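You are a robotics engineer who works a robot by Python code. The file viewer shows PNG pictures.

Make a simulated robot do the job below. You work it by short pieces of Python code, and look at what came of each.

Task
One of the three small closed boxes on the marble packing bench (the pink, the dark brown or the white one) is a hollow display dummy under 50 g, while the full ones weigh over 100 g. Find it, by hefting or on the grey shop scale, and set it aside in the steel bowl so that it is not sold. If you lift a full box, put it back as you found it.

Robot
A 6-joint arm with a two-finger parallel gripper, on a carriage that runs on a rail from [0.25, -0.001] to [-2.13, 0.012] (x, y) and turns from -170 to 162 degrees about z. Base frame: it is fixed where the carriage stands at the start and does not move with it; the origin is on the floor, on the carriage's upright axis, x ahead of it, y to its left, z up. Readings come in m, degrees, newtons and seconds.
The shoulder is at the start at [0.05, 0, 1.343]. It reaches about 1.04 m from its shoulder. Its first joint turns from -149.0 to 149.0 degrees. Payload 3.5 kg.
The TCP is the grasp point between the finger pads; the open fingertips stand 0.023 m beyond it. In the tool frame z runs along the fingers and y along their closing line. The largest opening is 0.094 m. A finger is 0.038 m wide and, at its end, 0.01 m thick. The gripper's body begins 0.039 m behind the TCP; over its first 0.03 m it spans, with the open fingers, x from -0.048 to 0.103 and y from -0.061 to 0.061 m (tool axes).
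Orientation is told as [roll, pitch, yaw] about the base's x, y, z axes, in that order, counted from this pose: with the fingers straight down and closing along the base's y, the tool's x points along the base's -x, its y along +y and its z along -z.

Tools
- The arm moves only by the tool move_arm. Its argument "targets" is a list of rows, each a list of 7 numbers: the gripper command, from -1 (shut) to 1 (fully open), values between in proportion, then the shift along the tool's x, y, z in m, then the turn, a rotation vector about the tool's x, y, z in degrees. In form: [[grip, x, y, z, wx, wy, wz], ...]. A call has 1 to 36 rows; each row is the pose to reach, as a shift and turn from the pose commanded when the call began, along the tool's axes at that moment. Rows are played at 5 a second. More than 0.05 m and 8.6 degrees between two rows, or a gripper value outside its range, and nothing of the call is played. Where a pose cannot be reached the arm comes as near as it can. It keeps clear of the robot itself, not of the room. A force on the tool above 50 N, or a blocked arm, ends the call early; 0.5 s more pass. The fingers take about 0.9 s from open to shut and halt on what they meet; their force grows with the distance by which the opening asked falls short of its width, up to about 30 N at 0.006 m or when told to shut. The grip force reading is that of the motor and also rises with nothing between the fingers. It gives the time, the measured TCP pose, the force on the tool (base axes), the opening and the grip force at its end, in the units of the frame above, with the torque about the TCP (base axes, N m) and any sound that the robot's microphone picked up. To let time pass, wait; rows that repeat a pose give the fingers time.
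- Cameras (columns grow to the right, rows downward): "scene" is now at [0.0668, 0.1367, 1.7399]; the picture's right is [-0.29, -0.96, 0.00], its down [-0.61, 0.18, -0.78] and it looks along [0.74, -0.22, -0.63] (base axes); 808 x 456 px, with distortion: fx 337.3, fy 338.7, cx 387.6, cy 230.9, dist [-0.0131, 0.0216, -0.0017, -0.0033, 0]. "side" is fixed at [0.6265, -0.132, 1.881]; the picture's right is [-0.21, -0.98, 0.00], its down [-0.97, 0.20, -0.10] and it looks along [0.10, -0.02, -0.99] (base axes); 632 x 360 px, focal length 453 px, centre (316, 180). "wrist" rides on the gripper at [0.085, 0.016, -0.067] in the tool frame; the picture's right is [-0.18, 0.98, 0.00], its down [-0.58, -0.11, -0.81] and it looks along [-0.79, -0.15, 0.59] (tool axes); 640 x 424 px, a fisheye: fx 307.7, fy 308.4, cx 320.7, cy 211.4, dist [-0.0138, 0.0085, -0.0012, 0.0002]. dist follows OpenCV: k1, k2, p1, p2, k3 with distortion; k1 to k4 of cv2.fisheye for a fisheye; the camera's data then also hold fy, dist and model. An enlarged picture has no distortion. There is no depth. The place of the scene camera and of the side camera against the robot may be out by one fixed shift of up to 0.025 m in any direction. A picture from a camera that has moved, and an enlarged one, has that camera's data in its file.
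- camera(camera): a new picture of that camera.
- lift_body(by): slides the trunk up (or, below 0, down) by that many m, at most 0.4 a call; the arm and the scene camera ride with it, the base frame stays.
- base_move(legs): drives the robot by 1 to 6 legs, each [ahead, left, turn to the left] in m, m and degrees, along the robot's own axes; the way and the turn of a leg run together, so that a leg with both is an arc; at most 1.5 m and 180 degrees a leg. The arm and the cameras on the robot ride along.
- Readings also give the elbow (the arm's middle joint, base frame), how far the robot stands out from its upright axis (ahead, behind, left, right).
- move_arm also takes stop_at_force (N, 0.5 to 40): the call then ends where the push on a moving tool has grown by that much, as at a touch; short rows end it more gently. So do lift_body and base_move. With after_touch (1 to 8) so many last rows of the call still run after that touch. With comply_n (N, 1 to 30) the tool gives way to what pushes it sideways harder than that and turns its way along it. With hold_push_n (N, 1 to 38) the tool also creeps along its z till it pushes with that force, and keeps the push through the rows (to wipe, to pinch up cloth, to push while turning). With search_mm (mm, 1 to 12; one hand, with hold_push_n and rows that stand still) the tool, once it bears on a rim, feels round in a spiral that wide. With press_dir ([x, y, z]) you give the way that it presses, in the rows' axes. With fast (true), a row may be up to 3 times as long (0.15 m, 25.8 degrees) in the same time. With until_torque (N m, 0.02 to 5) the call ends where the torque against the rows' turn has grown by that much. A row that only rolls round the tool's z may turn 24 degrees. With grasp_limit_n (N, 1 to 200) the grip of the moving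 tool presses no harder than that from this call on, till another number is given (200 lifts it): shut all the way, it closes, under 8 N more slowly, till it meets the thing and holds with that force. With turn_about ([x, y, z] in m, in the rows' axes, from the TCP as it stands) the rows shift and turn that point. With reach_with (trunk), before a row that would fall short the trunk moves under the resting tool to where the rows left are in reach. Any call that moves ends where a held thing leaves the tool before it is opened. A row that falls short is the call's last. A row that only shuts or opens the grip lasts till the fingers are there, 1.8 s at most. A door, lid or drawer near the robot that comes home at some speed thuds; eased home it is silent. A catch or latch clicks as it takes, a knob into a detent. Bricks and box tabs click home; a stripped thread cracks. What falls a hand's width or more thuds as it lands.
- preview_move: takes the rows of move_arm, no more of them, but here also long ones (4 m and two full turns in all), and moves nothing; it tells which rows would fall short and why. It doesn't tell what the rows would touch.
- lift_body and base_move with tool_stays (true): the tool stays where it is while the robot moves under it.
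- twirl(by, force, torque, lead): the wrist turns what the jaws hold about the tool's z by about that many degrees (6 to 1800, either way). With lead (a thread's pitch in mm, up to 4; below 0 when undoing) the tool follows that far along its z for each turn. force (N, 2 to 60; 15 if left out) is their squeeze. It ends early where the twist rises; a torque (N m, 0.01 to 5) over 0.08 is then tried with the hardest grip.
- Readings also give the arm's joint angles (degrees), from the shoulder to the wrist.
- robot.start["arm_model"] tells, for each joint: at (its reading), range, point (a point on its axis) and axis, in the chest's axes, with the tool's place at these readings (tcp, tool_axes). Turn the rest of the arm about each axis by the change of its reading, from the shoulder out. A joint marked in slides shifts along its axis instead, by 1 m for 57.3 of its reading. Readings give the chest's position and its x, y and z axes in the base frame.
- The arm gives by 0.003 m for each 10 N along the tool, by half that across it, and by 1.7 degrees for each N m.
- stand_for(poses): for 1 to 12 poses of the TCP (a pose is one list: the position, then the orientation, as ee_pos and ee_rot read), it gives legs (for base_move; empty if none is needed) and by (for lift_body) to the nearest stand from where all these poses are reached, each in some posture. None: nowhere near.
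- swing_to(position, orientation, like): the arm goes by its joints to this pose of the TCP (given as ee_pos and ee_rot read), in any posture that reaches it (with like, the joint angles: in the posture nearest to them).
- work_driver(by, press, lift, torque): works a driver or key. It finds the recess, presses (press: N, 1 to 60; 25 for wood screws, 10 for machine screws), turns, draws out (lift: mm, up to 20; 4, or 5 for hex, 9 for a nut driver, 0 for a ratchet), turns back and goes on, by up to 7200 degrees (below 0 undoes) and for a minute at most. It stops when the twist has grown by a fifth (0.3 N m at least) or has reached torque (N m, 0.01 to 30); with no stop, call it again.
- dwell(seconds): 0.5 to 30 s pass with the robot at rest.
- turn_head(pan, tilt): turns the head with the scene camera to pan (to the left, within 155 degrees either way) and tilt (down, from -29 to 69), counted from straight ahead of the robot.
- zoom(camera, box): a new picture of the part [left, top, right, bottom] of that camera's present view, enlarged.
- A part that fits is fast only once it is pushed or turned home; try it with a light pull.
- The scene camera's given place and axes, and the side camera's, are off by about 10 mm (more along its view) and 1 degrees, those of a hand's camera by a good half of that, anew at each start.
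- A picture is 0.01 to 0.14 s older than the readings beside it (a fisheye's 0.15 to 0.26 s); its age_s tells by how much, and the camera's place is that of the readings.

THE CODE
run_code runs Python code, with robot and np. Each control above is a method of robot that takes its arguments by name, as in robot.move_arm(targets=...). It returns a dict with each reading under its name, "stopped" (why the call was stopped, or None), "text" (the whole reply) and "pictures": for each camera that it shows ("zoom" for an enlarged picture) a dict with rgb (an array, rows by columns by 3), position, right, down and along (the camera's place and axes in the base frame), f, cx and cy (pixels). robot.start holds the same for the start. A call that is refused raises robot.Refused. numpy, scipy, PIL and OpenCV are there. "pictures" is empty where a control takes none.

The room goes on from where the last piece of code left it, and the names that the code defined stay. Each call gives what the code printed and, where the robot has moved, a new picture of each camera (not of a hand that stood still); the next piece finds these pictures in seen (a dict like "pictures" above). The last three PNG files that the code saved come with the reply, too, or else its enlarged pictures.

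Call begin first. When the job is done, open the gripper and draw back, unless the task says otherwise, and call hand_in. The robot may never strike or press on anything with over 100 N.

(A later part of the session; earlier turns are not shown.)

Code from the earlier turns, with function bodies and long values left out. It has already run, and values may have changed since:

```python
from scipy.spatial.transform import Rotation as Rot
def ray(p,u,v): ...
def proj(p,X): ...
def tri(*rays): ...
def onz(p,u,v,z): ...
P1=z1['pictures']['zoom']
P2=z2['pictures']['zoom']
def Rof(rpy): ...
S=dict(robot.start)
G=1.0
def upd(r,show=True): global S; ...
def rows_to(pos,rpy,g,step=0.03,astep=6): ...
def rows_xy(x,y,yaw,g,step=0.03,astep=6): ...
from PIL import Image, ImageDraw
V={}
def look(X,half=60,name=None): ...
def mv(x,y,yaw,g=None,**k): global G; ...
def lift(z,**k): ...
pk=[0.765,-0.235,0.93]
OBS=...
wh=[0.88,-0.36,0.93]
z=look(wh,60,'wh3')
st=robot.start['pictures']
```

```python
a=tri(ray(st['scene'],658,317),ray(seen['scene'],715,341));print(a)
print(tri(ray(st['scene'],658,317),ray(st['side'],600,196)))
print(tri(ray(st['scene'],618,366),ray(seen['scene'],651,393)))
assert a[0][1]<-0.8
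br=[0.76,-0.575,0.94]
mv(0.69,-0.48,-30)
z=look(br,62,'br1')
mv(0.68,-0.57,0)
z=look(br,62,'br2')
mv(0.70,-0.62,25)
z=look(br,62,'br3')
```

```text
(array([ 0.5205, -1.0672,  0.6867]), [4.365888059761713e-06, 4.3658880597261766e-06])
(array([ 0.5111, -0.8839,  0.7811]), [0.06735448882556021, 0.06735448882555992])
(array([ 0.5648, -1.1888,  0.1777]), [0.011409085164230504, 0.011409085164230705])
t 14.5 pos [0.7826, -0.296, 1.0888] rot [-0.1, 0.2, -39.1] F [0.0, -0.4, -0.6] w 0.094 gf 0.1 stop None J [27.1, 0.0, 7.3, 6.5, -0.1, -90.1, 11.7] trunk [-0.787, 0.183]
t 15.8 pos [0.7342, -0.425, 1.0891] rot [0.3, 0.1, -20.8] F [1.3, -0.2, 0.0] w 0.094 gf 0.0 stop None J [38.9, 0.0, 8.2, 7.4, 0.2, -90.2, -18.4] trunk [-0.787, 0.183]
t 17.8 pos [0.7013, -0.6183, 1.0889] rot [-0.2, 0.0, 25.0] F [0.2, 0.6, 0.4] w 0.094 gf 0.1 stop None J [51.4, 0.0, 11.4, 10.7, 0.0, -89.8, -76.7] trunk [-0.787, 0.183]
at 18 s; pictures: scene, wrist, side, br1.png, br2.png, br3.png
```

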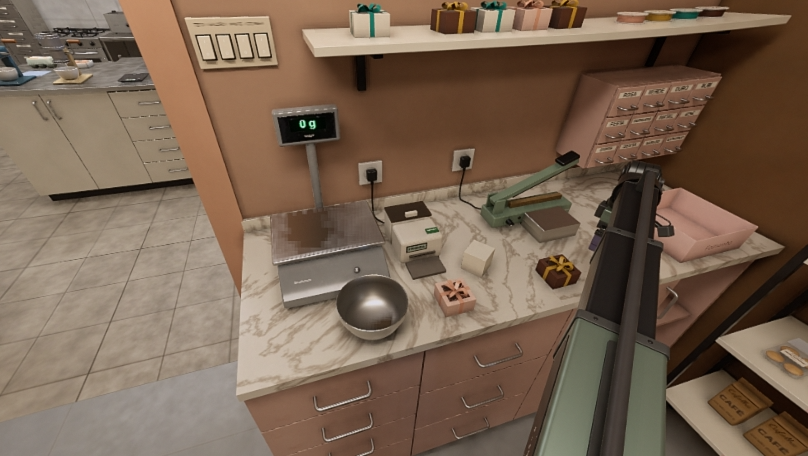

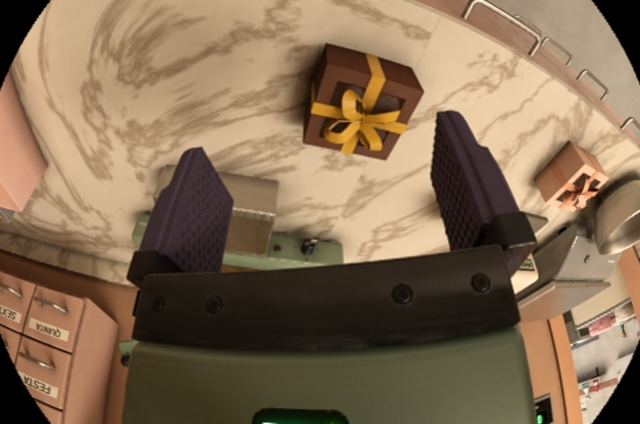

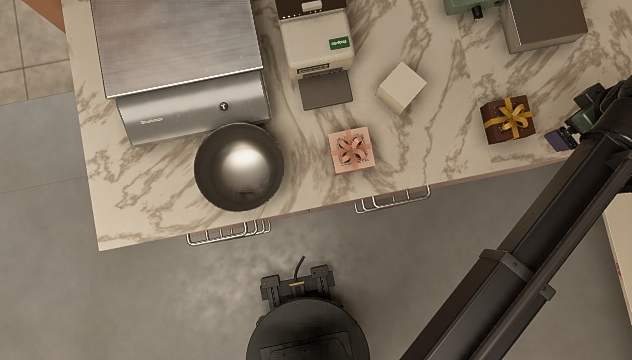

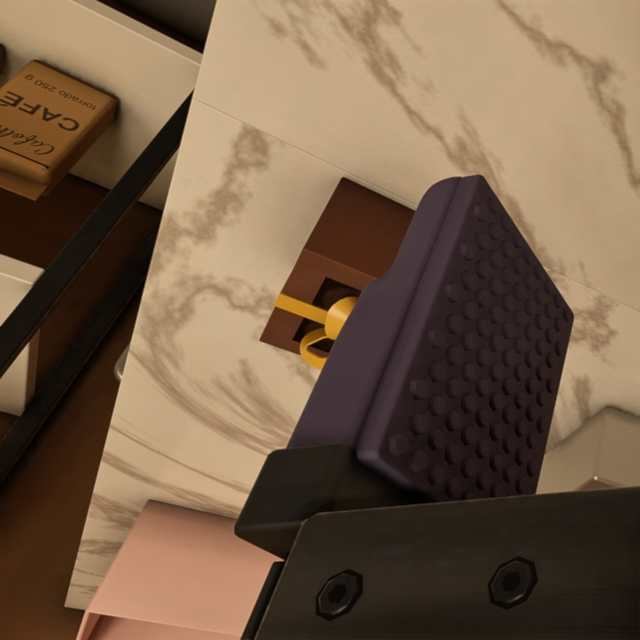

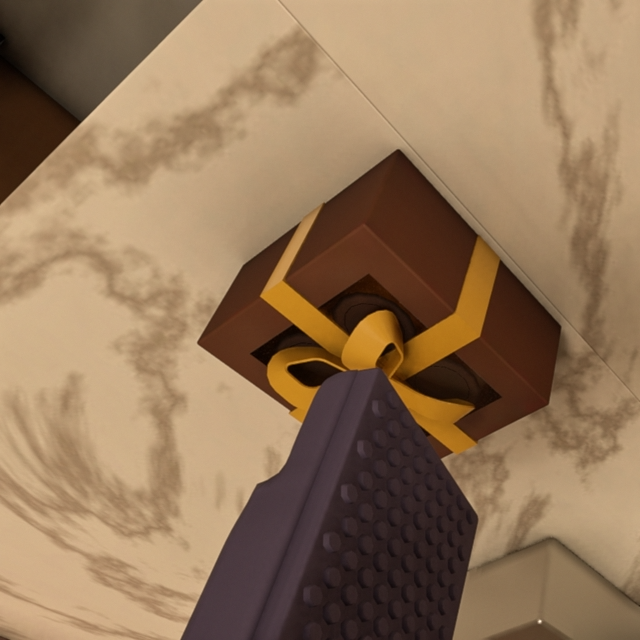

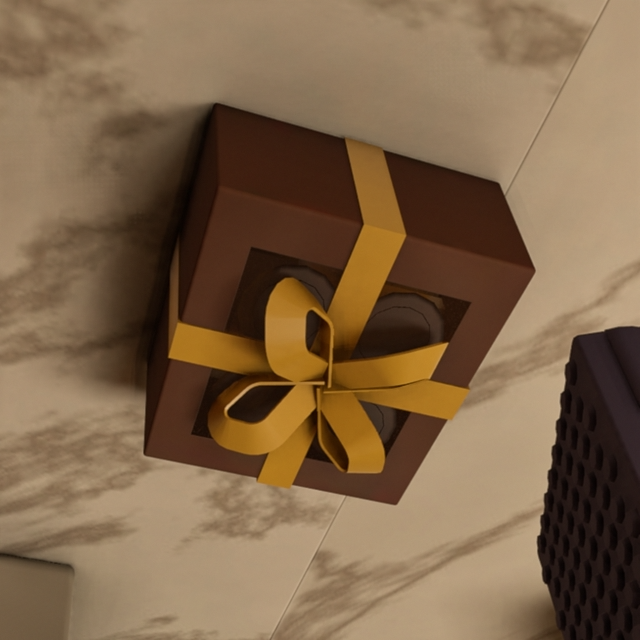

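```python
def mv(x,y,yaw,g=None,tol=0.0015,tries=4,**k):
    global G
    if g is not None: G=g
    kk={a:k.pop(a) for a in ('step','astep') if a in k}
    for i in range(tries):
        rows=rows_xy(x,y,yaw,G,**kk)
        r=upd(robot.move_arm(targets=rows,**k))
        e=np.hypot(x-r['ee_pos'][0],y-r['ee_pos'][1]); ea=abs((yaw-r['ee_rot'][2]+180)%360-180)
        if r['stopped']: print(r['text']); break
        if e>0.008: print([l for l in r['text'].split('\n') if l.split(':')[0] not in r])
        if e<tol and ea<0.7: break
    return r
mv(0.68,-0.57,0)
z=look(br,62,'br4')
mv(0.69,-0.48,-30)
z=look(br,62,'br5')
```

```text
t 19.2 pos [0.6802, -0.5702, 1.0893] rot [0.0, 0.2, 0.0] F [-0.7, 0.3, -1.4] w 0.094 gf 0.0 stop None J [50.4, 0.0, 10.0, 9.3, -0.1, -90.1, -50.4] trunk [-0.787, 0.183]
t 20.7 pos [0.6887, -0.4817, 1.0884] rot [0.0, 0.1, -29.9] F [-0.2, -0.9, -0.1] w 0.094 gf 0.2 stop None J [45.0, 0.0, 8.3, 7.6, -0.1, -90.0, -15.3] trunk [-0.787, 0.183]
t 21.4 pos [0.6908, -0.4793, 1.0885] rot [-0.1, 0.1, -29.9] F [-0.7, -0.3, -0.2] w 0.094 gf 0.1 stop None J [44.8, 0.0, 8.2, 7.6, -0.1, -90.0, -15.1] trunk [-0.787, 0.183]
at 21 s; pictures: scene, wrist, side, br4.png, br5.png
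```

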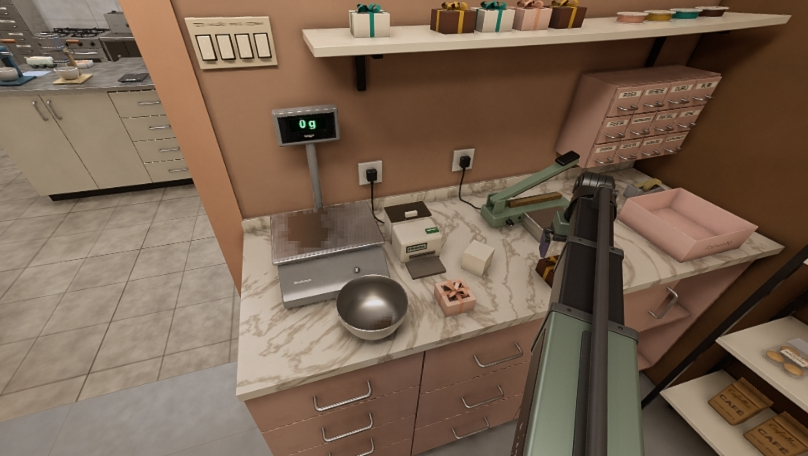

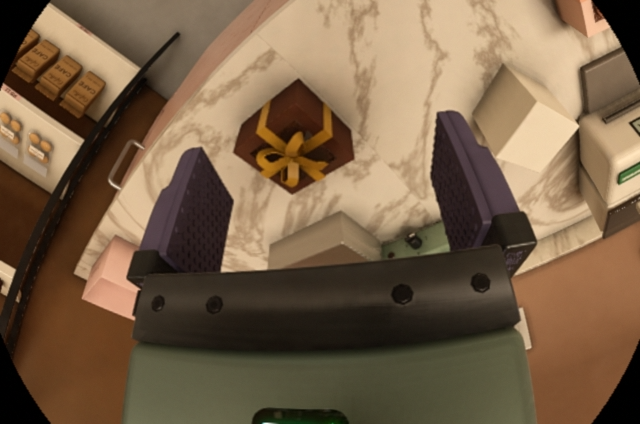

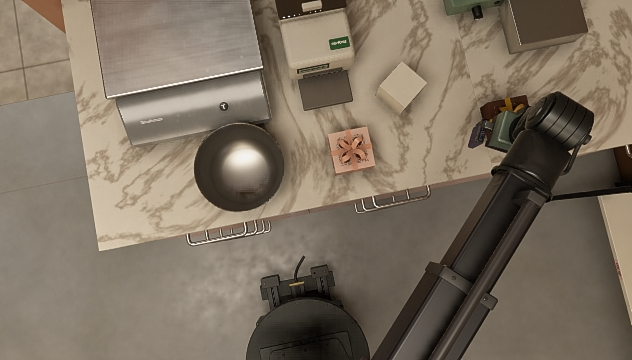

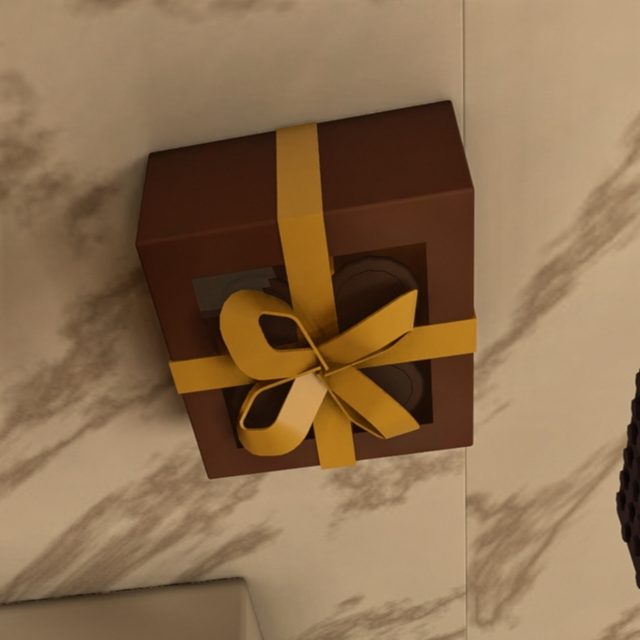

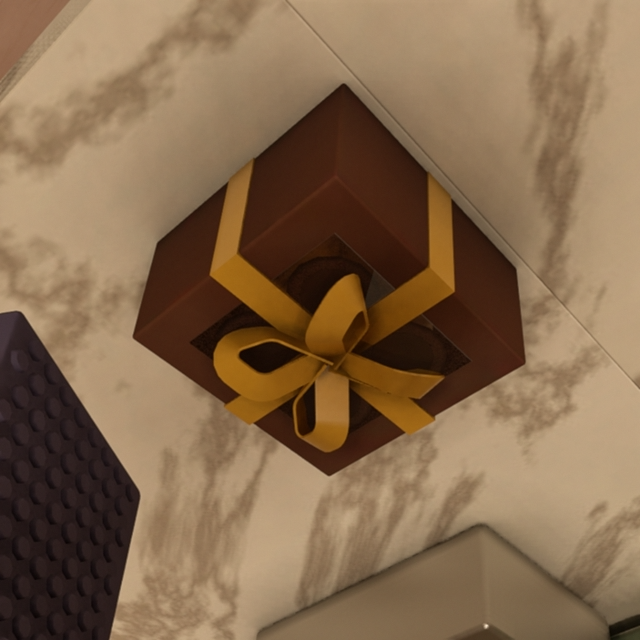

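```python
OBS.update({
'b_t1':{'br3':(218,186),'br4':(137,244),'br5':(133,336),'br2':(197,342)},
'b_t2':{'br3':(536,270),'br4':(473,187),'br5':(337,176),'br2':(365,225)},
'b_t3':{'br3':(397,504),'br4':(472,445),'br5':(526,362),'br2':(549,403)},
'b_t4':{'br3':(144,455),'br4':(209,478),'br5':(330,476)},
'b_b1':{'br3':(216,103),'br4':(149,154),'br5':(157,243)},
'b_b2':{'br3':(499,183),'br4':(451,100),'br5':(345,83),'br2':(399,149)},
'b_b3':{'br5':(516,267),'br2':(560,323)},
})
from scipy.optimize import least_squares
keys=list(OBS)
X0=np.array([tri(*[ray(V[n],*uv) for n,uv in OBS[k].items()])[0] for k in keys])
def corr(p,c):
    Rc=np.stack([p['right'],p['down'],p['along']],1)
    q=dict(p); q['position']=np.array(p['position'])+Rc@c[:3]
    Rn=Rc@Rot.from_rotvec(c[3:6]).as_matrix()
    q['right'],q['down'],q['along']=Rn.T
    return q
names=sorted({n for o in OBS.values() for n in o})
def res(x):
    c=x[:6];X=x[6:6+3*len(keys)].reshape(-1,3);E=x[6+3*len(keys):].reshape(-1,6);out=[]
    C={n:corr(V[n],c+E[i]) for i,n in enumerate(names)}
    for k,Xk in zip(keys,X):
        for n,uv in OBS[k].items(): out+=list((proj(C[n],Xk)-uv)/1.5)
    out+=list(c[:3]/0.005)+list(c[3:]/np.radians(0.6))
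    out+=list((E[:,:3]/0.0005).ravel())+list((E[:,3:]/np.radians(0.12)).ravel())
    return np.array(out)
s=least_squares(res,np.r_[np.zeros(6),X0.ravel(),np.zeros(6*len(names))],x_scale=0.001)
CW=s.x[:6];print('corr',CW[:3],np.degrees(CW[3:]),'rms',np.sqrt(np.mean(s.fun**2)))
cov=np.linalg.inv(s.jac.T@s.jac);sd=np.sqrt(np.diag(cov));print(sd[:6],sd[6:9])
PT=dict(zip(keys,s.x[6:6+3*len(keys)].reshape(-1,3)))
for k,x0 in zip(keys,X0): print(k,PT[k],x0)
BOX={}
for nm,ks in [('pink',['p_t1','p_t2','p_t3','p_t4']),('white',['w_tR','w_tN','w_tL','w_tF']),('brown',['b_t1','b_t2','b_t3','b_t4'])]:
    Q=np.array([PT[k] for k in ks]);e=np.roll(Q,-1,0)-Q
    ang=np.degrees(np.arctan2(e[:,1],e[:,0]))
    print(nm,Q.mean(0),np.linalg.norm(e,axis=1),ang); BOX[nm]=Q
```

```text
corr [ 0.0017 -0.0034 -0.0041] [ 0.5255 -0.2594  0.621 ] rms 0.46772826307459164
[0.0019 0.0043 0.0035 0.0051 0.0059 0.0047] [0.0018 0.0012 0.0054]
p_t1 [ 0.714  -0.2694  0.9431] [ 0.7193 -0.2717  0.9488]
p_t2 [ 0.7158 -0.1868  0.9436] [ 0.7205 -0.1904  0.9481]
p_t3 [ 0.7984 -0.1891  0.9446] [ 0.8019 -0.1917  0.95  ]
p_t4 [ 0.7964 -0.2716  0.9443] [ 0.8005 -0.273   0.9505]
p_b1 [ 0.7143 -0.2694  0.8983] [ 0.7199 -0.272   0.9048]
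p_b2 [ 0.7163 -0.1867  0.8988] [ 0.7213 -0.1906  0.9041]
p_w1 [ 0.726  -0.2585  0.9438] [ 0.7311 -0.2608  0.9494]
p_w2 [ 0.727  -0.1988  0.9447] [ 0.7316 -0.2021  0.9496]
w_tN [ 0.8171 -0.3515  0.9658] [ 0.8192 -0.3535  0.9738]
w_tR [ 0.8576 -0.4082  0.9656] [ 0.8588 -0.4079  0.9744]
w_tL [ 0.8736 -0.311   0.9664] [ 0.8735 -0.3137  0.9744]
w_tF [ 0.9149 -0.3679  0.9657] [ 0.914  -0.3683  0.9744]
w_bN [ 0.8174 -0.3516  0.8962] [ 0.8196 -0.3539  0.9073]
w_bR [ 0.8577 -0.4081  0.8967] [ 0.86   -0.4081  0.9079]
w_bL [ 0.874 -0.311  0.897] [ 0.8729 -0.3139  0.9085]
b_t1 [ 0.7122 -0.6099  0.9425] [ 0.7167 -0.6113  0.9498]
b_t2 [ 0.7137 -0.527   0.943 ] [ 0.7176 -0.5303  0.9492]
b_t3 [ 0.7967 -0.5286  0.9429] [ 0.7988 -0.5309  0.9496]
b_t4 [ 0.7954 -0.6118  0.9427] [ 0.7967 -0.6119  0.9507]
b_b1 [ 0.712  -0.6098  0.8984] [ 0.7158 -0.6111  0.9073]
b_b2 [ 0.7139 -0.5269  0.8982] [ 0.7179 -0.5306  0.9057]
b_b3 [ 0.7949 -0.5275  0.8996] [ 0.8023 -0.5341  0.8998]
pink [ 0.7561 -0.2292  0.9439] [0.0826 0.0826 0.0825 0.0825] [ 88.7433  -1.5409 -91.3663 178.4993]
white [ 0.8658 -0.3596  0.9659] [0.0697 0.0695 0.0703 0.0701] [ 125.4936   35.6591  -54.0395 -144.8839]
brown [ 0.7545 -0.5693  0.9428] [0.083  0.083  0.0831 0.0832] [ 88.9482  -1.1412 -90.9238 178.7486]
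at 21 s; pictures: none, as the robot has not moved
```

```python
WH=(0.8658,-0.3596,35.6);PK=(0.7561,-0.2292,-1.4);BR=(0.7545,-0.5693,-1.1)
mv(*WH)
lift(1.02)
mv(*WH)
def heft(n=3,sec=5):
    out=[]
    for i in range(n):
        r=robot.dwell(seconds=sec); out.append(r['ft_force']+r['ft_torque'] if isinstance(r['ft_force'],list) else np.r_[r['ft_force'],r['ft_torque']])
    upd(r,False); out=np.array(out); print(out); print('mean',out.mean(0)); return out.mean(0)
base_w=heft()
print(S['text'])
```

```text
t 24.0 pos [0.8656, -0.3617, 1.0897] rot [0.3, 0.3, 35.4] F [0.2, -0.4, -0.5] w 0.094 gf 0.1 stop None J [28.6, 0.0, 10.2, 9.6, -0.1, -90.2, -64.1] trunk [-0.787, 0.183]
t 24.6 pos [0.8657, -0.358, 1.0896] rot [0.1, 0.1, 35.7] F [0.1, 0.3, 0.6] w 0.094 gf 0.2 stop None J [28.4, 0.0, 10.2, 9.5, -0.1, -90.2, -64.3] trunk [-0.787, 0.183]
t 25.2 pos [0.8676, -0.3608, 1.0892] rot [0.1, 0.1, 35.7] F [0.3, -0.3, 0.4] w 0.094 gf 0.0 stop None J [28.5, 0.0, 10.3, 9.6, -0.1, -90.2, -64.4] trunk [-0.787, 0.183]
t 25.6 pos [0.8667, -0.3581, 1.0897] rot [0.1, 0.1, 35.1] F [-0.2, -0.2, 0.7] w 0.094 gf 0.1 stop None J [28.5, 0.0, 10.2, 9.6, -0.1, -90.2, -63.9] trunk [-0.787, 0.183]
t 26.9 pos [0.8653, -0.3585, 1.021] rot [0.1, 0.1, 35.1] F [-0.9, -0.1, -0.5] w 0.094 gf 0.0 stop None J [28.5, 0.0, 10.2, 9.6, -0.1, -90.2, -63.9] trunk [-0.717, 0.253]
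t 27.3 pos [0.8653, -0.3593, 1.0211] rot [0.2, 0.1, 35.6] F [-0.4, -0.3, 0.8] w 0.094 gf 0.1 stop None J [28.5, 0.0, 10.2, 9.6, -0.1, -90.2, -64.4] trunk [-0.717, 0.253]
[[ 0.2   0.    0.2   0.02  0.01 -0.01]
 [-0.4  -0.2   0.    0.   -0.02  0.01]
 [-0.3   0.5  -0.1  -0.01  0.01 -0.02]]
mean [-0.1667  0.1     0.0333  0.0033  0.     -0.0067]
t: 42.3
ee_pos: [0.8654, -0.3592, 1.0211]
ee_rot: [0.1, 0.2, 35.6]
ft_force: [-0.3, 0.5, -0.1]
mean force: [0.02, -0.13, -0.14]
ft_torque: [-0.01, 0.01, -0.02]
gripper_width: 0.094
grasp_force: 0.0
joint angles: [28.5, 0.0, 10.2, 9.6, -0.1, -90.2, -64.5]
elbow: [0.7793, -0.3126, 1.1914]
trunk travel left (down, up): [-0.717, 0.253]
robot x, y, heading: [0.1604, -0.003, 0.1]
stands out: [0.756, 2.503, 0.233, 0.417]
chest position: [0.1629, -0.0008, 1.1913]
chest axes: [[1.0, -0.0039, 0.0], [0.0039, 1.0, 0.0], [0.0, 0.0, 1.0]]
head pan, tilt: [-16.6, 39.1]
at 42 s; pictures: scene, wrist, side
```

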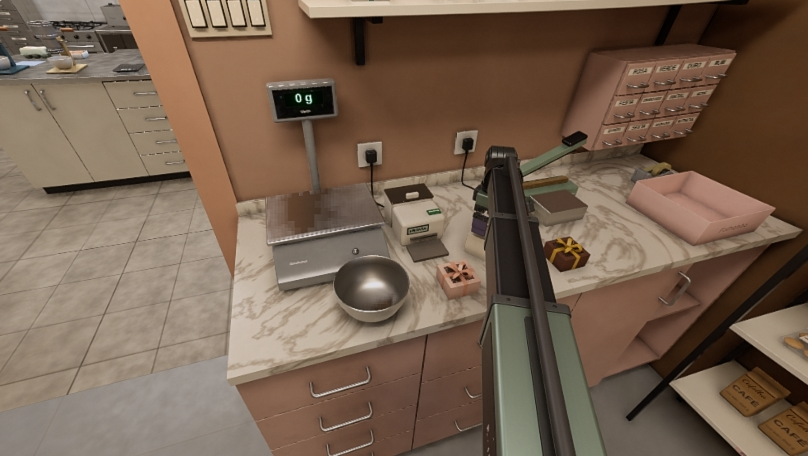

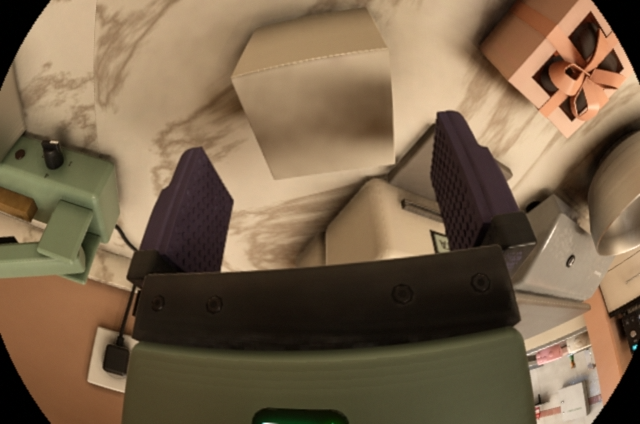

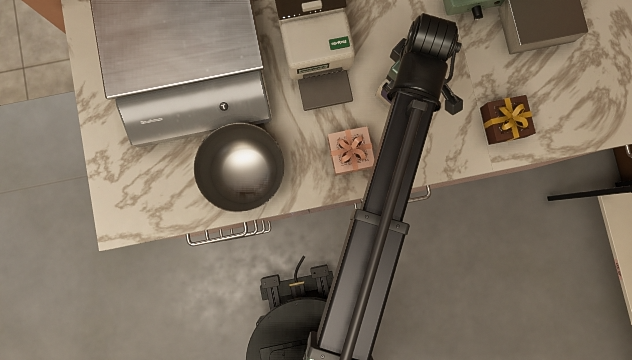

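```python
def heft(n=3,sec=4):
    out=[]
    for i in range(n):
        r=robot.dwell(seconds=sec); out.append(r['mean force'])
    upd(r,False); out=np.array(out); print('Fz',out[:,2],'mean',out.mean(0)); return out.mean(0)
def overlay(Q,name='ov.png',zb=0.898):
    p=robot.camera(camera='wrist')['pictures']['wrist'];c=corr(p,CW)
    im=Image.fromarray(p['rgb']).resize((1280,848),Image.BICUBIC);d=ImageDraw.Draw(im)
    def line(A,B,col):
        pts=[tuple((proj(c,A+(B-A)*t)+0.5)*2) for t in np.linspace(0,1,10)];d.line(pts,fill=col,width=1)
    for i in range(4):
        line(Q[i],Q[(i+1)%4],'cyan');line(Q[i],np.r_[Q[i][:2],zb],'cyan')
    R=Rof(S['ee_rot']);t=np.array(S['ee_pos']);w=S['gripper_width']/2
    for s in (-1,1):
        line(t+R@[0.019,s*w,0.023],t+R@[-0.019,s*w,0.023],'red')
        line(t+R@[0.019,s*w,0.023],t+R@[0.019,s*w,-0.02],'red')
    im.save(name)
base_w=heft()
overlay(BOX['white'])
```

```text
Fz [ 0.    0.08 -0.01] mean [-0.0133  0.0933  0.0233]
at 54 s; pictures: scene, wrist, side, ov.png
```

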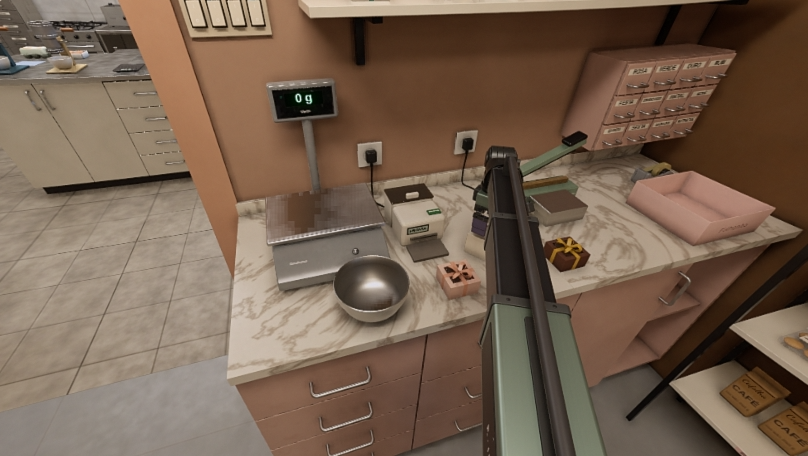

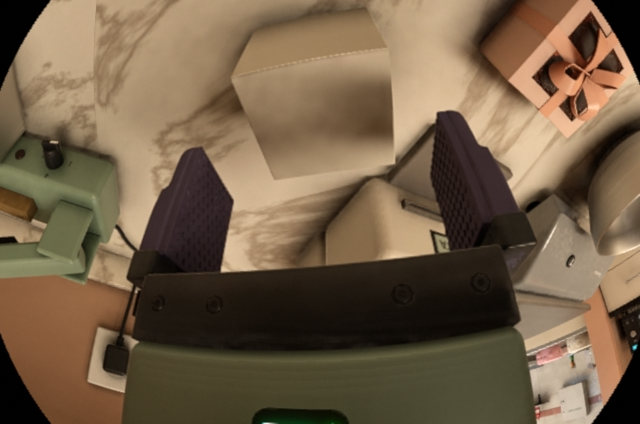

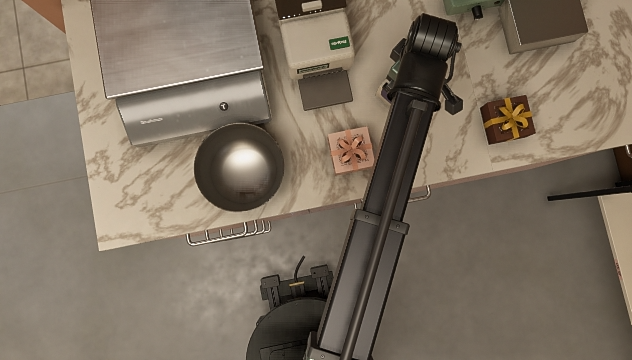

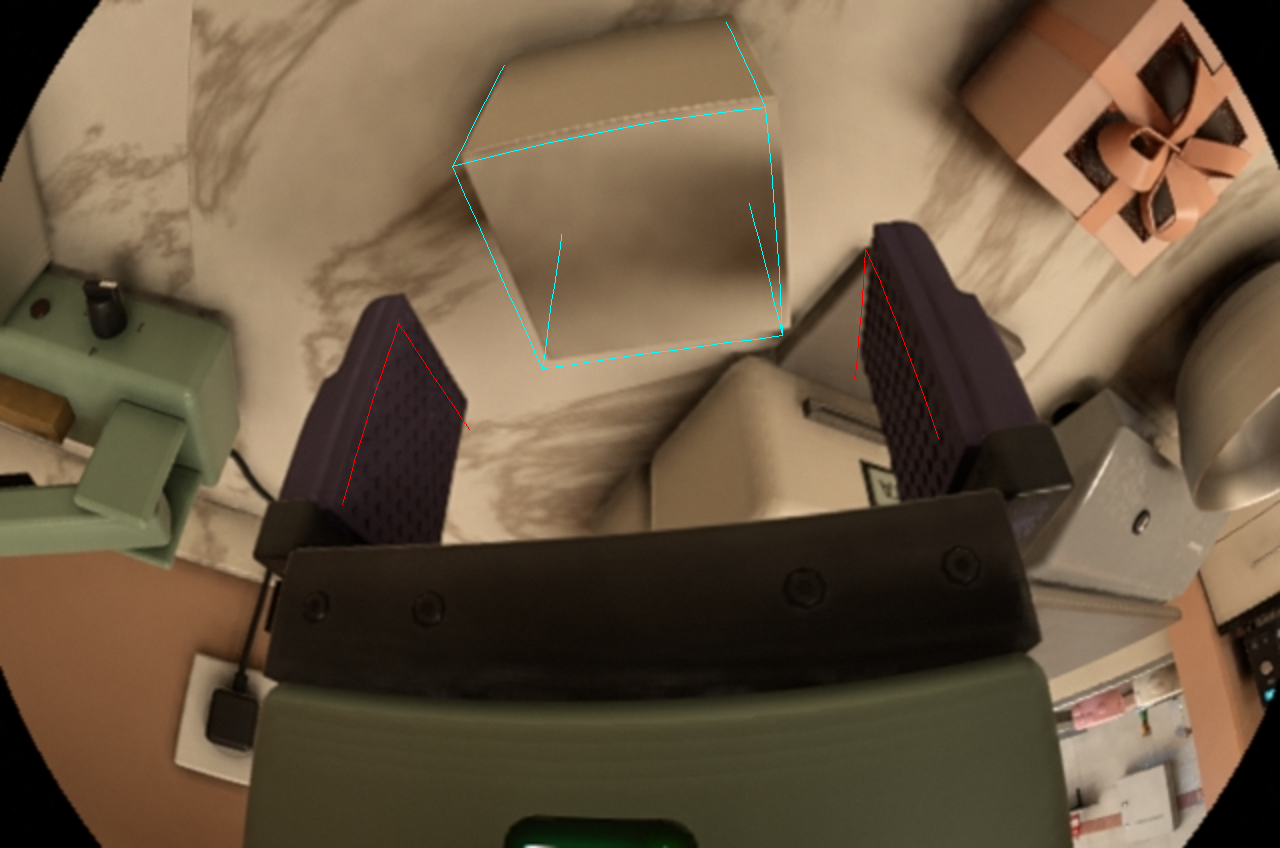

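```python
r=lift(0.948,stop_at_force=4);print(r['text'])
```

```text
t 59.3 pos [0.8661, -0.3597, 0.9478] rot [0.2, 0.1, 35.6] F [-0.9, -0.4, -0.4] w 0.094 gf 0.1 stop None J [28.5, 0.0, 10.2, 9.6, -0.1, -90.2, -64.5] trunk [-0.644, 0.326]
t: 59.3
ee_pos: [0.8661, -0.3597, 0.9478]
ee_rot: [0.2, 0.1, 35.6]
ft_force: [-0.9, -0.4, -0.4]
ft_torque: [0.0, -0.01, -0.03]
gripper_width: 0.094
grasp_force: 0.1
joint angles: [28.5, 0.0, 10.2, 9.6, -0.1, -90.2, -64.5]
elbow: [0.7748, -0.312, 1.1223]
trunk travel left (down, up): [-0.644, 0.326]
robot x, y, heading: [0.1604, -0.003, 0.1]
stands out: [0.756, 2.503, 0.233, 0.417]
chest position: [0.1633, -0.0017, 1.12]
chest axes: [[1.0, -0.0039, -0.0001], [0.0039, 1.0, 0.0], [0.0001, 0.0, 1.0]]
head pan, tilt: [-16.6, 39.2]
at 59 s; pictures: scene, wrist, side
```

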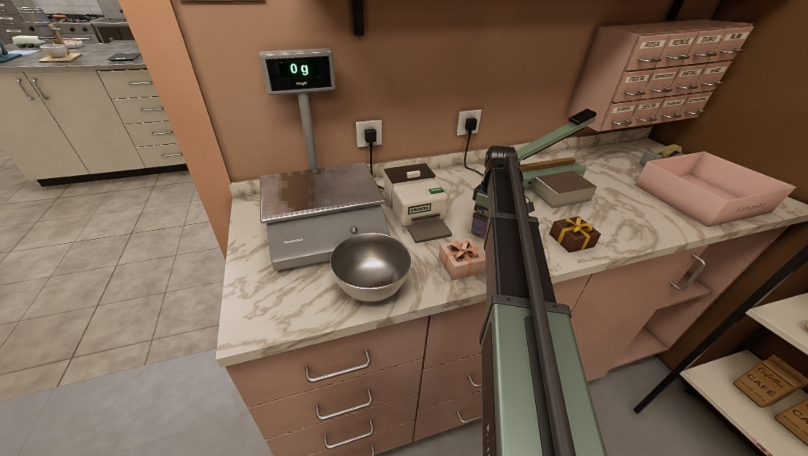

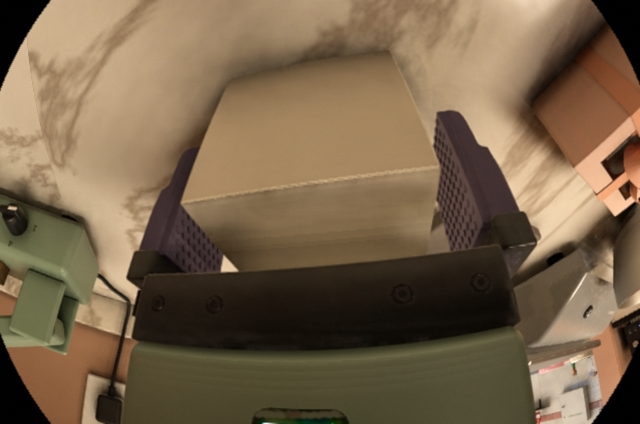

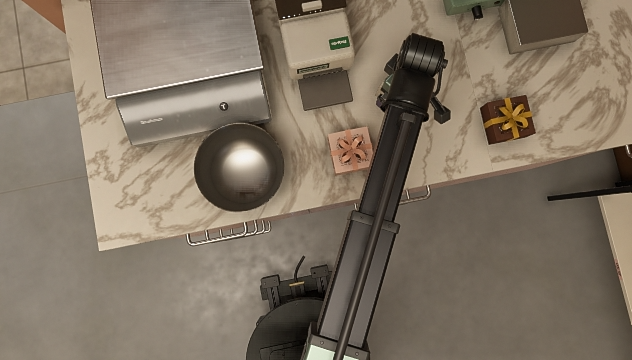

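```python
def grip(g,n=3,**k):
    global G
    G=g
    return upd(robot.move_arm(targets=[[g,0,0,0,0,0,0]]*n,**k))
r=grip(-1,4,grasp_limit_n=7)
print(r['text'])
gw=list(S['ee_pos'])
if 0.06<S['gripper_width']<0.075:
    lift(gw[2]+0.03)
    m_w=heft()
    print('white g',-(m_w[2]-base_w[2])/9.81*1000)
```

```text
t 62.3 pos [0.866, -0.3597, 0.948] rot [0.2, 0.2, 35.6] F [0.2, 0.6, 0.7] w 0.0691 gf 5.7 stop None J [28.5, 0.0, 10.2, 9.6, -0.1, -90.2, -64.5] trunk [-0.644, 0.326]
t: 62.3
ee_pos: [0.866, -0.3597, 0.948]
ee_rot: [0.2, 0.2, 35.6]
ft_force: [0.2, 0.6, 0.7]
mean force: [-0.1, 0.0, 0.14]
ft_torque: [0.0, 0.01, -0.04]
gripper_width: 0.0691
grasp_force: 5.7
joint angles: [28.5, 0.0, 10.2, 9.6, -0.1, -90.2, -64.5]
elbow: [0.7748, -0.312, 1.1223]
joints allow a turn about the tool's z of: [230.0, -100.0]
trunk travel left (down, up): [-0.644, 0.326]
robot x, y, heading: [0.1604, -0.003, 0.1]
stands out: [0.755, 2.503, 0.233, 0.414]
chest position: [0.1633, -0.0017, 1.1201]
chest axes: [[1.0, -0.0039, 0.0], [0.0039, 1.0, 0.0], [0.0, 0.0, 1.0]]
head pan, tilt: [-16.6, 39.1]
t 63.1 pos [0.8654, -0.359, 0.9763] rot [0.1, 0.1, 35.6] F [0.0, -0.2, -0.3] w 0.0691 gf 5.8 stop None J [28.5, 0.0, 10.2, 9.6, -0.1, -90.2, -64.5] trunk [-0.674, 0.296]
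Fz [-0.22 -0.13 -0.1 ] mean [-0.0267  0.0267 -0.15  ]
white g 17.66904519198097
at 75 s; pictures: scene, wrist, side
```

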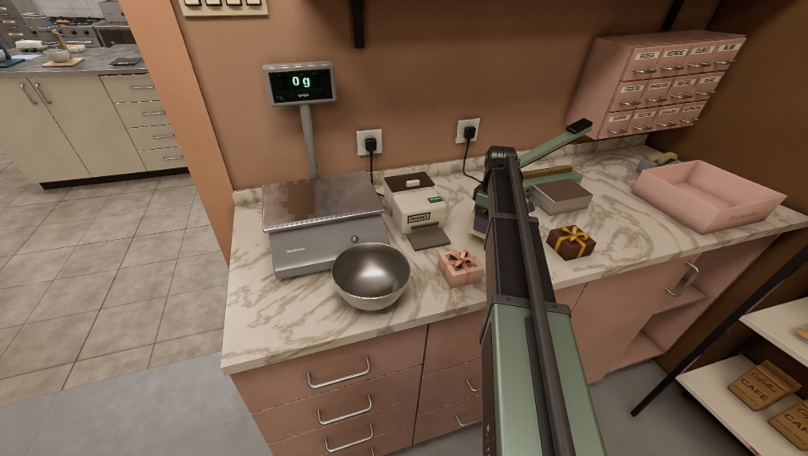

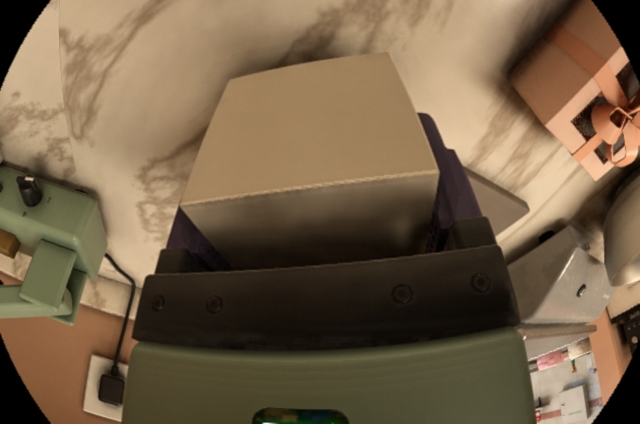

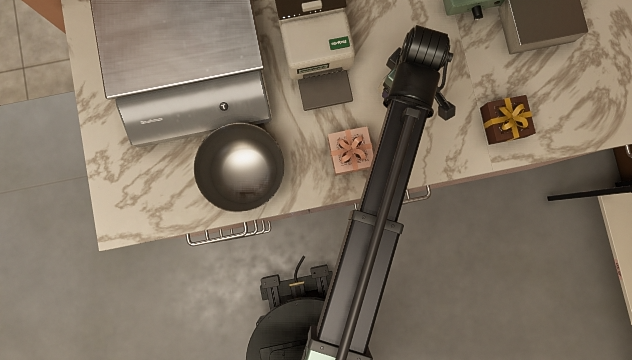

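```python
lift(1.10)
m_w=heft(3,10)
print('white g',-(m_w[2]-base_w[2])/9.81*1000)
zs=robot.zoom(camera='side',box=[170,100,400,230])['pictures']['zoom']
sc=robot.camera(camera='scene')['pictures']['scene']
u,v=proj(sc,[0.77,-0.07,0.94]);print(u,v)
zc=robot.zoom(camera='scene',box=[int(u-90),int(v-51),int(u+90),int(v+51)])['pictures']['zoom']
Image.fromarray(zs['rgb']).save('zs.png');Image.fromarray(zc['rgb']).save('zc.png')
Image.fromarray(robot.start['pictures']['wrist']['rgb']).crop((260,90,460,250)).resize((1000,800),Image.BICUBIC).save('w0.png')
```

```text
t 76.9 pos [0.8664, -0.3602, 1.1012] rot [0.1, 0.1, 35.6] F [0.5, -0.1, -0.4] w 0.0691 gf 5.6 stop None J [28.5, 0.0, 10.2, 9.6, -0.1, -90.2, -64.5] trunk [-0.797, 0.173]
Fz [-0.26 -0.12 -0.17] mean [ 0.     -0.0433 -0.1833]
white g 21.06693849813116
402.5109804625008 305.9563317555907
at 107 s; pictures: scene, wrist, side, zs.png, zc.png, w0.png
```

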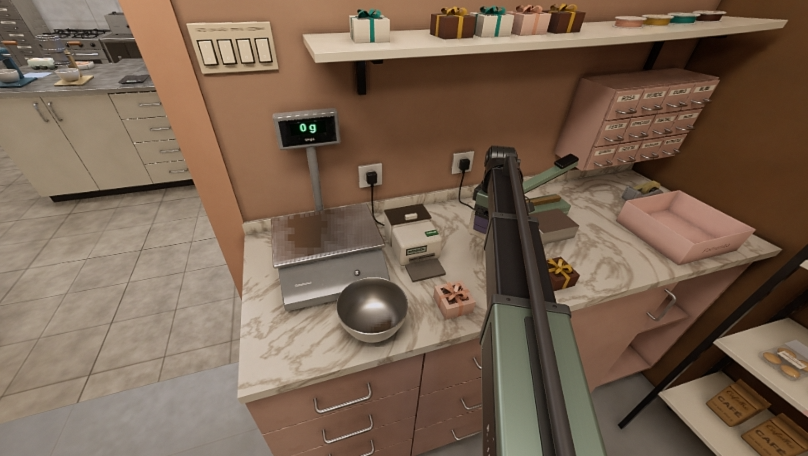

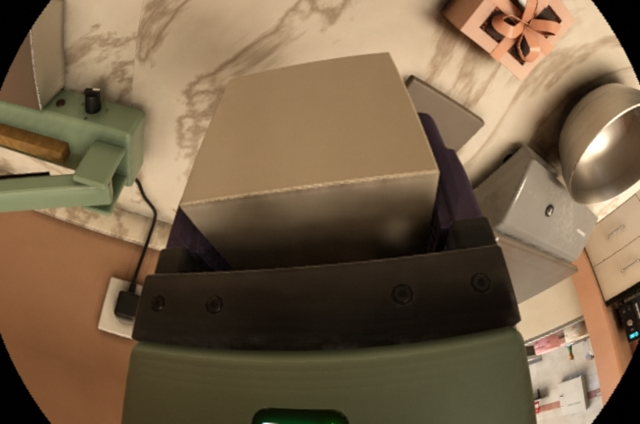

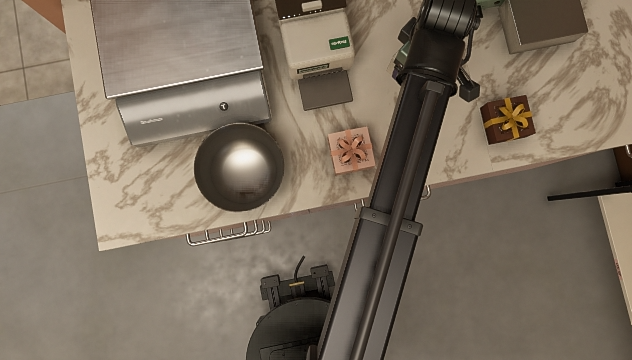

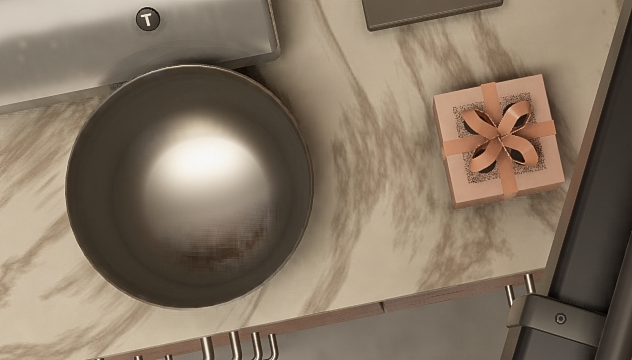

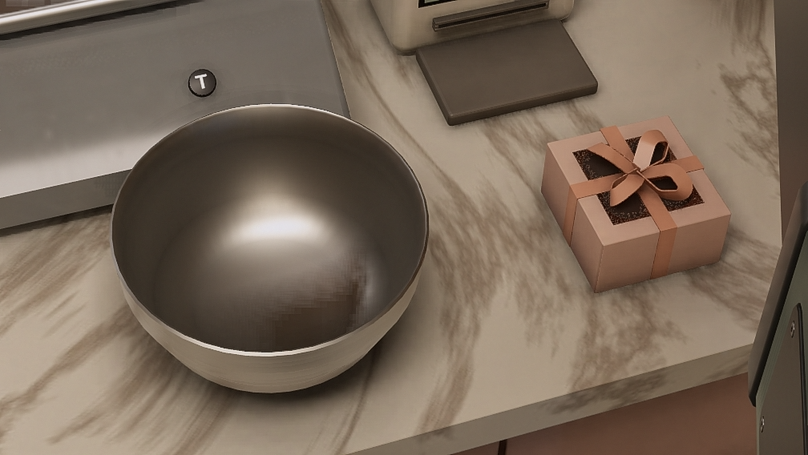

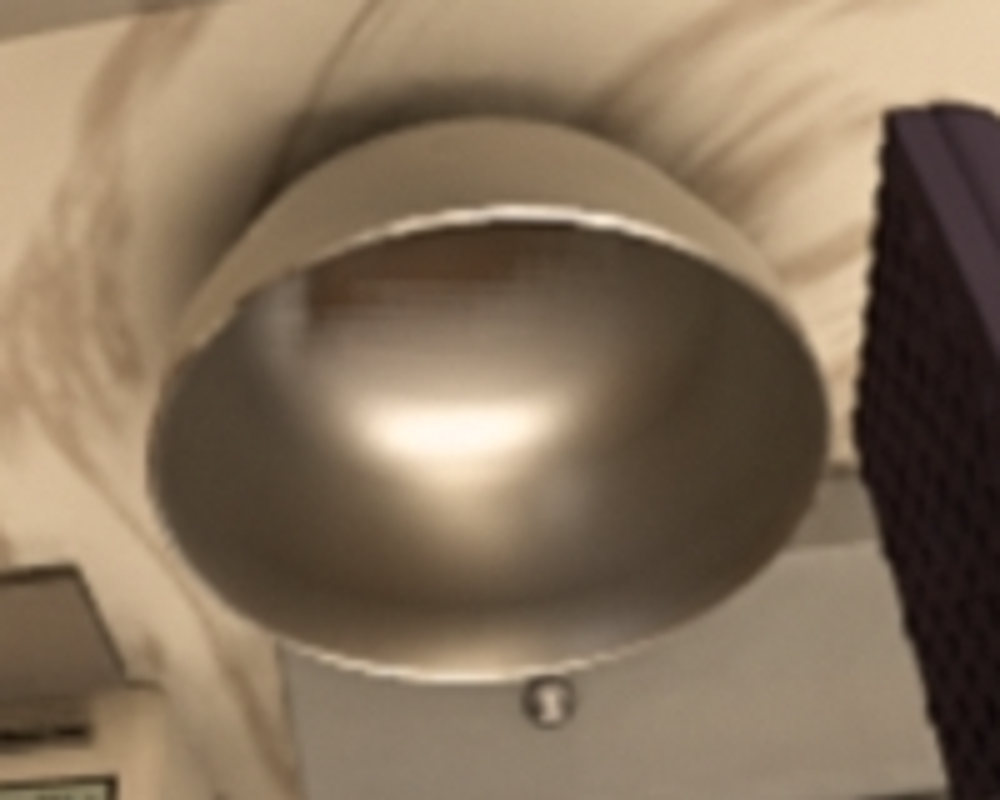

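```python
def fitcam(pairs):
    def f(c):
        out=[]
        for p,X,uv in pairs: out+=list((proj(corr(p,c),X)-uv)/1.5)
        return np.r_[out,c[:3]/0.015,c[3:]/np.radians(1)]
    s=least_squares(f,np.zeros(6),x_scale=0.001);print('cam',s.x[:3],np.degrees(s.x[3:]),np.sqrt(np.mean(s.fun**2)));return s.x
CS=fitcam([(zs,PT[k],uv) for k,uv in [('p_t1',(564,181)),('p_t2',(453,203)),('p_t3',(433,96)),('p_t4',(542,74))]]+
 [(P1,PT[k],uv) for k,uv in [('w_tF',(249,51)),('w_tR',(309,103)),('w_tL',(194,110)),('b_t3',(454,149)),('b_t4',(546,131)),('b_t1',(570,226)),('b_t2',(476,248))]])
CC=fitcam([(zc,PT[k],uv) for k,uv in [('p_t1',(731,214)),('p_t2',(602,247)),('p_t3',(547,144)),('p_t4',(668,116)),('p_b1',(720,262)),('p_b2',(594,293))]]+
 [(P2,PT[k],uv) for k,uv in [('w_tF',(238,162)),('w_tR',(307,194)),('w_tL',(196,204)),('b_t3',(464,232)),('b_t4',(549,213)),('b_t1',(609,277)),('b_t2',(521,299))]])
w0=corr(robot.start['pictures']['wrist'],CW)
rim=[(corr(zs,CS),uv) for uv in [(65,190),(190,64),(314,185),(190,308)]]+[(corr(zc,CC),uv) for uv in [(110,232),(270,103),(430,228),(265,356)]]+[(w0,(260+a/5-0.4,90+b/5-0.4)) for a,b in [(147,460),(530,205),(831,425),(470,686)]]
def f(x): return [np.hypot(*(onz(p,*uv,x[2])[:2]-x[:2]))-x[3] for p,uv in rim]
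s=least_squares(f,[0.77,0,0.98,0.09]);BW=s.x;print('rim',BW,s.fun)
# profile constraints from the outer silhouette
for p,uv in [(w0,(260+490/5,90+116/5)),(corr(zc,CC),(268,394))]:
    print([(z,round(float(np.hypot(*(onz(p,*uv,z)[:2]-BW[:2]))),4)) for z in [0.90,0.905,0.91,0.92,0.93,0.94,0.95,0.96]])
```

```text
cam [0.0042 0.0085 0.0095] [-0.1751 -0.5154 -0.201 ] 1.0156217096627336
cam [0.011  0.0176 0.0071] [0.8507 0.1783 0.3771] 0.8377806269108591
rim [ 0.7636 -0.0005  0.9794  0.0901] [ 0.0004 -0.0015 -0.0003 -0.0009  0.0018  0.0007 -0.001   0.0003  0.0005
  0.002  -0.0031  0.0011]
[(0.9, 0.0593), (0.905, 0.0628), (0.91, 0.0663), (0.92, 0.0734), (0.93, 0.0804), (0.94, 0.0875), (0.95, 0.0946), (0.96, 0.1016)]
[(0.9, 0.0607), (0.905, 0.0639), (0.91, 0.0672), (0.92, 0.0738), (0.93, 0.0804), (0.94, 0.087), (0.95, 0.0935), (0.96, 0.1001)]
at 107 s; pictures: none, as the robot has not moved
```

```python
mv(0.77,-0.28,10,tol=0.01,step=0.02,astep=4)
mv(BW[0],BW[1],0,tol=0.0025,step=0.02,astep=4)
if np.hypot(S['ee_pos'][0]-BW[0],S['ee_pos'][1]-BW[1])<0.005:
    lift(1.045)
    m=heft(1,5)
zs2=robot.zoom(camera='scene',box=[280,190,480,340])
```

```text
t 109.3 pos [0.7681, -0.28, 1.0996] rot [0.2, 0.0, 10.2] F [-0.6, -0.4, 0.0] w 0.0691 gf 5.3 stop None J [26.4, 0.0, 6.7, 6.0, 0.0, -90.1, -36.9] trunk [-0.797, 0.173]
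t 112.7 pos [0.7637, 0.0002, 1.1016] rot [-0.2, 0.4, 0.3] F [0.0, -0.2, 0.1] w 0.0691 gf 5.8 stop None J [-0.4, 0.0, 4.6, 4.1, -0.2, -90.3, -0.1] trunk [-0.797, 0.173]
t 113.7 pos [0.765, 0.0, 1.0428] rot [-0.1, 0.4, 0.3] F [0.5, 0.8, -1.0] w 0.0691 gf 5.7 stop None J [-0.4, 0.0, 4.6, 4.1, -0.1, -90.2, -0.2] trunk [-0.74, 0.23]
Fz [-0.04] mean [ 0.01  0.   -0.04]
at 119 s; pictures: scene, wrist, side, 142_zoom.png
```

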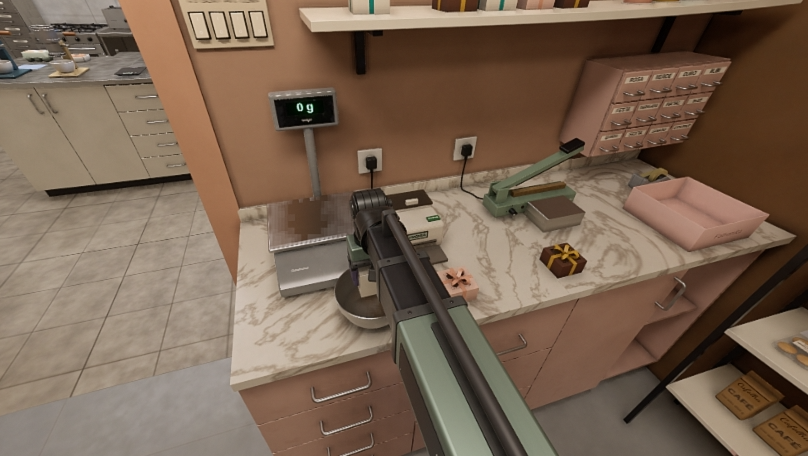

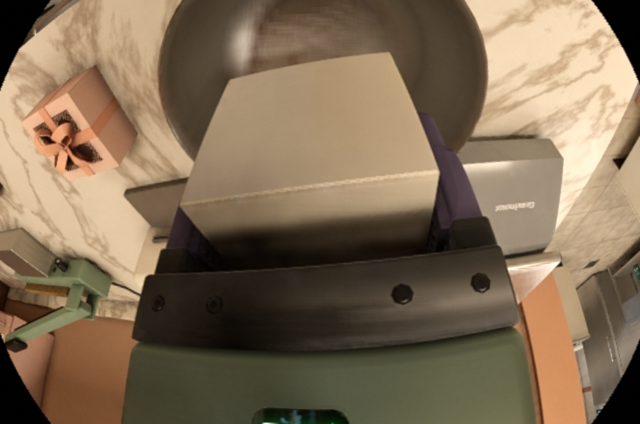

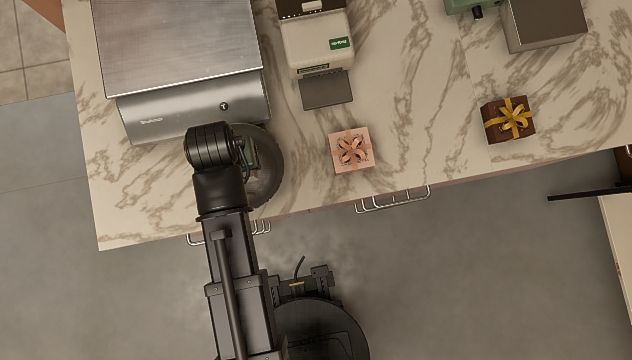

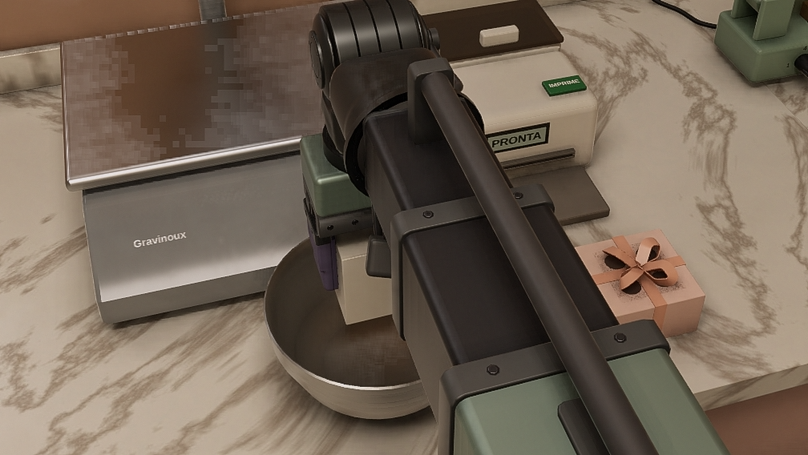

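```python
r=lift(0.972,stop_at_force=3)
if not r['stopped']:
    for i in range(14):
        r=upd(robot.lift_body(by=-0.002,stop_at_force=3),False)
        d=upd(robot.dwell(seconds=1.0),False)
        print(d['ee_pos'],d['mean force'],d['ft_torque'],d['gripper_width'],r['stopped'])
        if r['stopped'] or d['mean force'][2]>0.7 or d['ee_pos'][2]<0.948: break
zs2=robot.zoom(camera='scene',box=[290,180,470,320])
```

```text
t 123.7 pos [0.7643, -0.0002, 0.971] rot [-0.1, 0.4, 0.3] F [-0.5, -0.4, -0.1] w 0.0691 gf 5.5 stop None J [-0.4, 0.0, 4.6, 4.1, -0.1, -90.2, -0.2] trunk [-0.669, 0.301]
[0.7639, -0.0005, 0.9695] [-0.01, -0.18, -0.07] [0.0, 0.02, 0.02] 0.0691 None
[0.7637, 0.0003, 0.9666] [-0.47, 0.39, 0.16] [0.01, 0.01, 0.0] 0.0691 None
[0.7633, 0.0001, 0.9671] [0.02, -0.06, -0.21] [0.01, 0.02, -0.01] 0.0691 None
[0.7648, 0.0004, 0.9645] [-0.07, -0.01, -0.15] [-0.03, -0.05, 0.0] 0.0691 None
[0.7644, -0.0004, 0.9613] [0.33, 0.06, -0.33] [0.02, 0.0, 0.0] 0.0691 None
[0.7626, -0.0002, 0.959] [0.18, -0.22, -0.51] [-0.02, -0.02, -0.02] 0.0691 None
[0.7627, -0.0002, 0.9571] [0.03, 0.08, -0.17] [0.0, -0.01, -0.01] 0.0691 None
[0.7633, -0.0001, 0.9569] [0.0, 0.0, -0.68] [-0.01, 0.0, 0.0] 0.0691 None
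[0.7643, -0.0002, 0.9546] [-0.24, 0.06, -0.61] [-0.03, 0.02, -0.02] 0.0691 None
[0.7637, -0.0005, 0.9535] [0.12, 0.25, -0.56] [-0.02, 0.0, -0.01] 0.0691 the force on the tool changed by as much as was asked; the commanded pose is now the measured one
at 141 s; pictures: scene, wrist, side, 165_zoom.png
```

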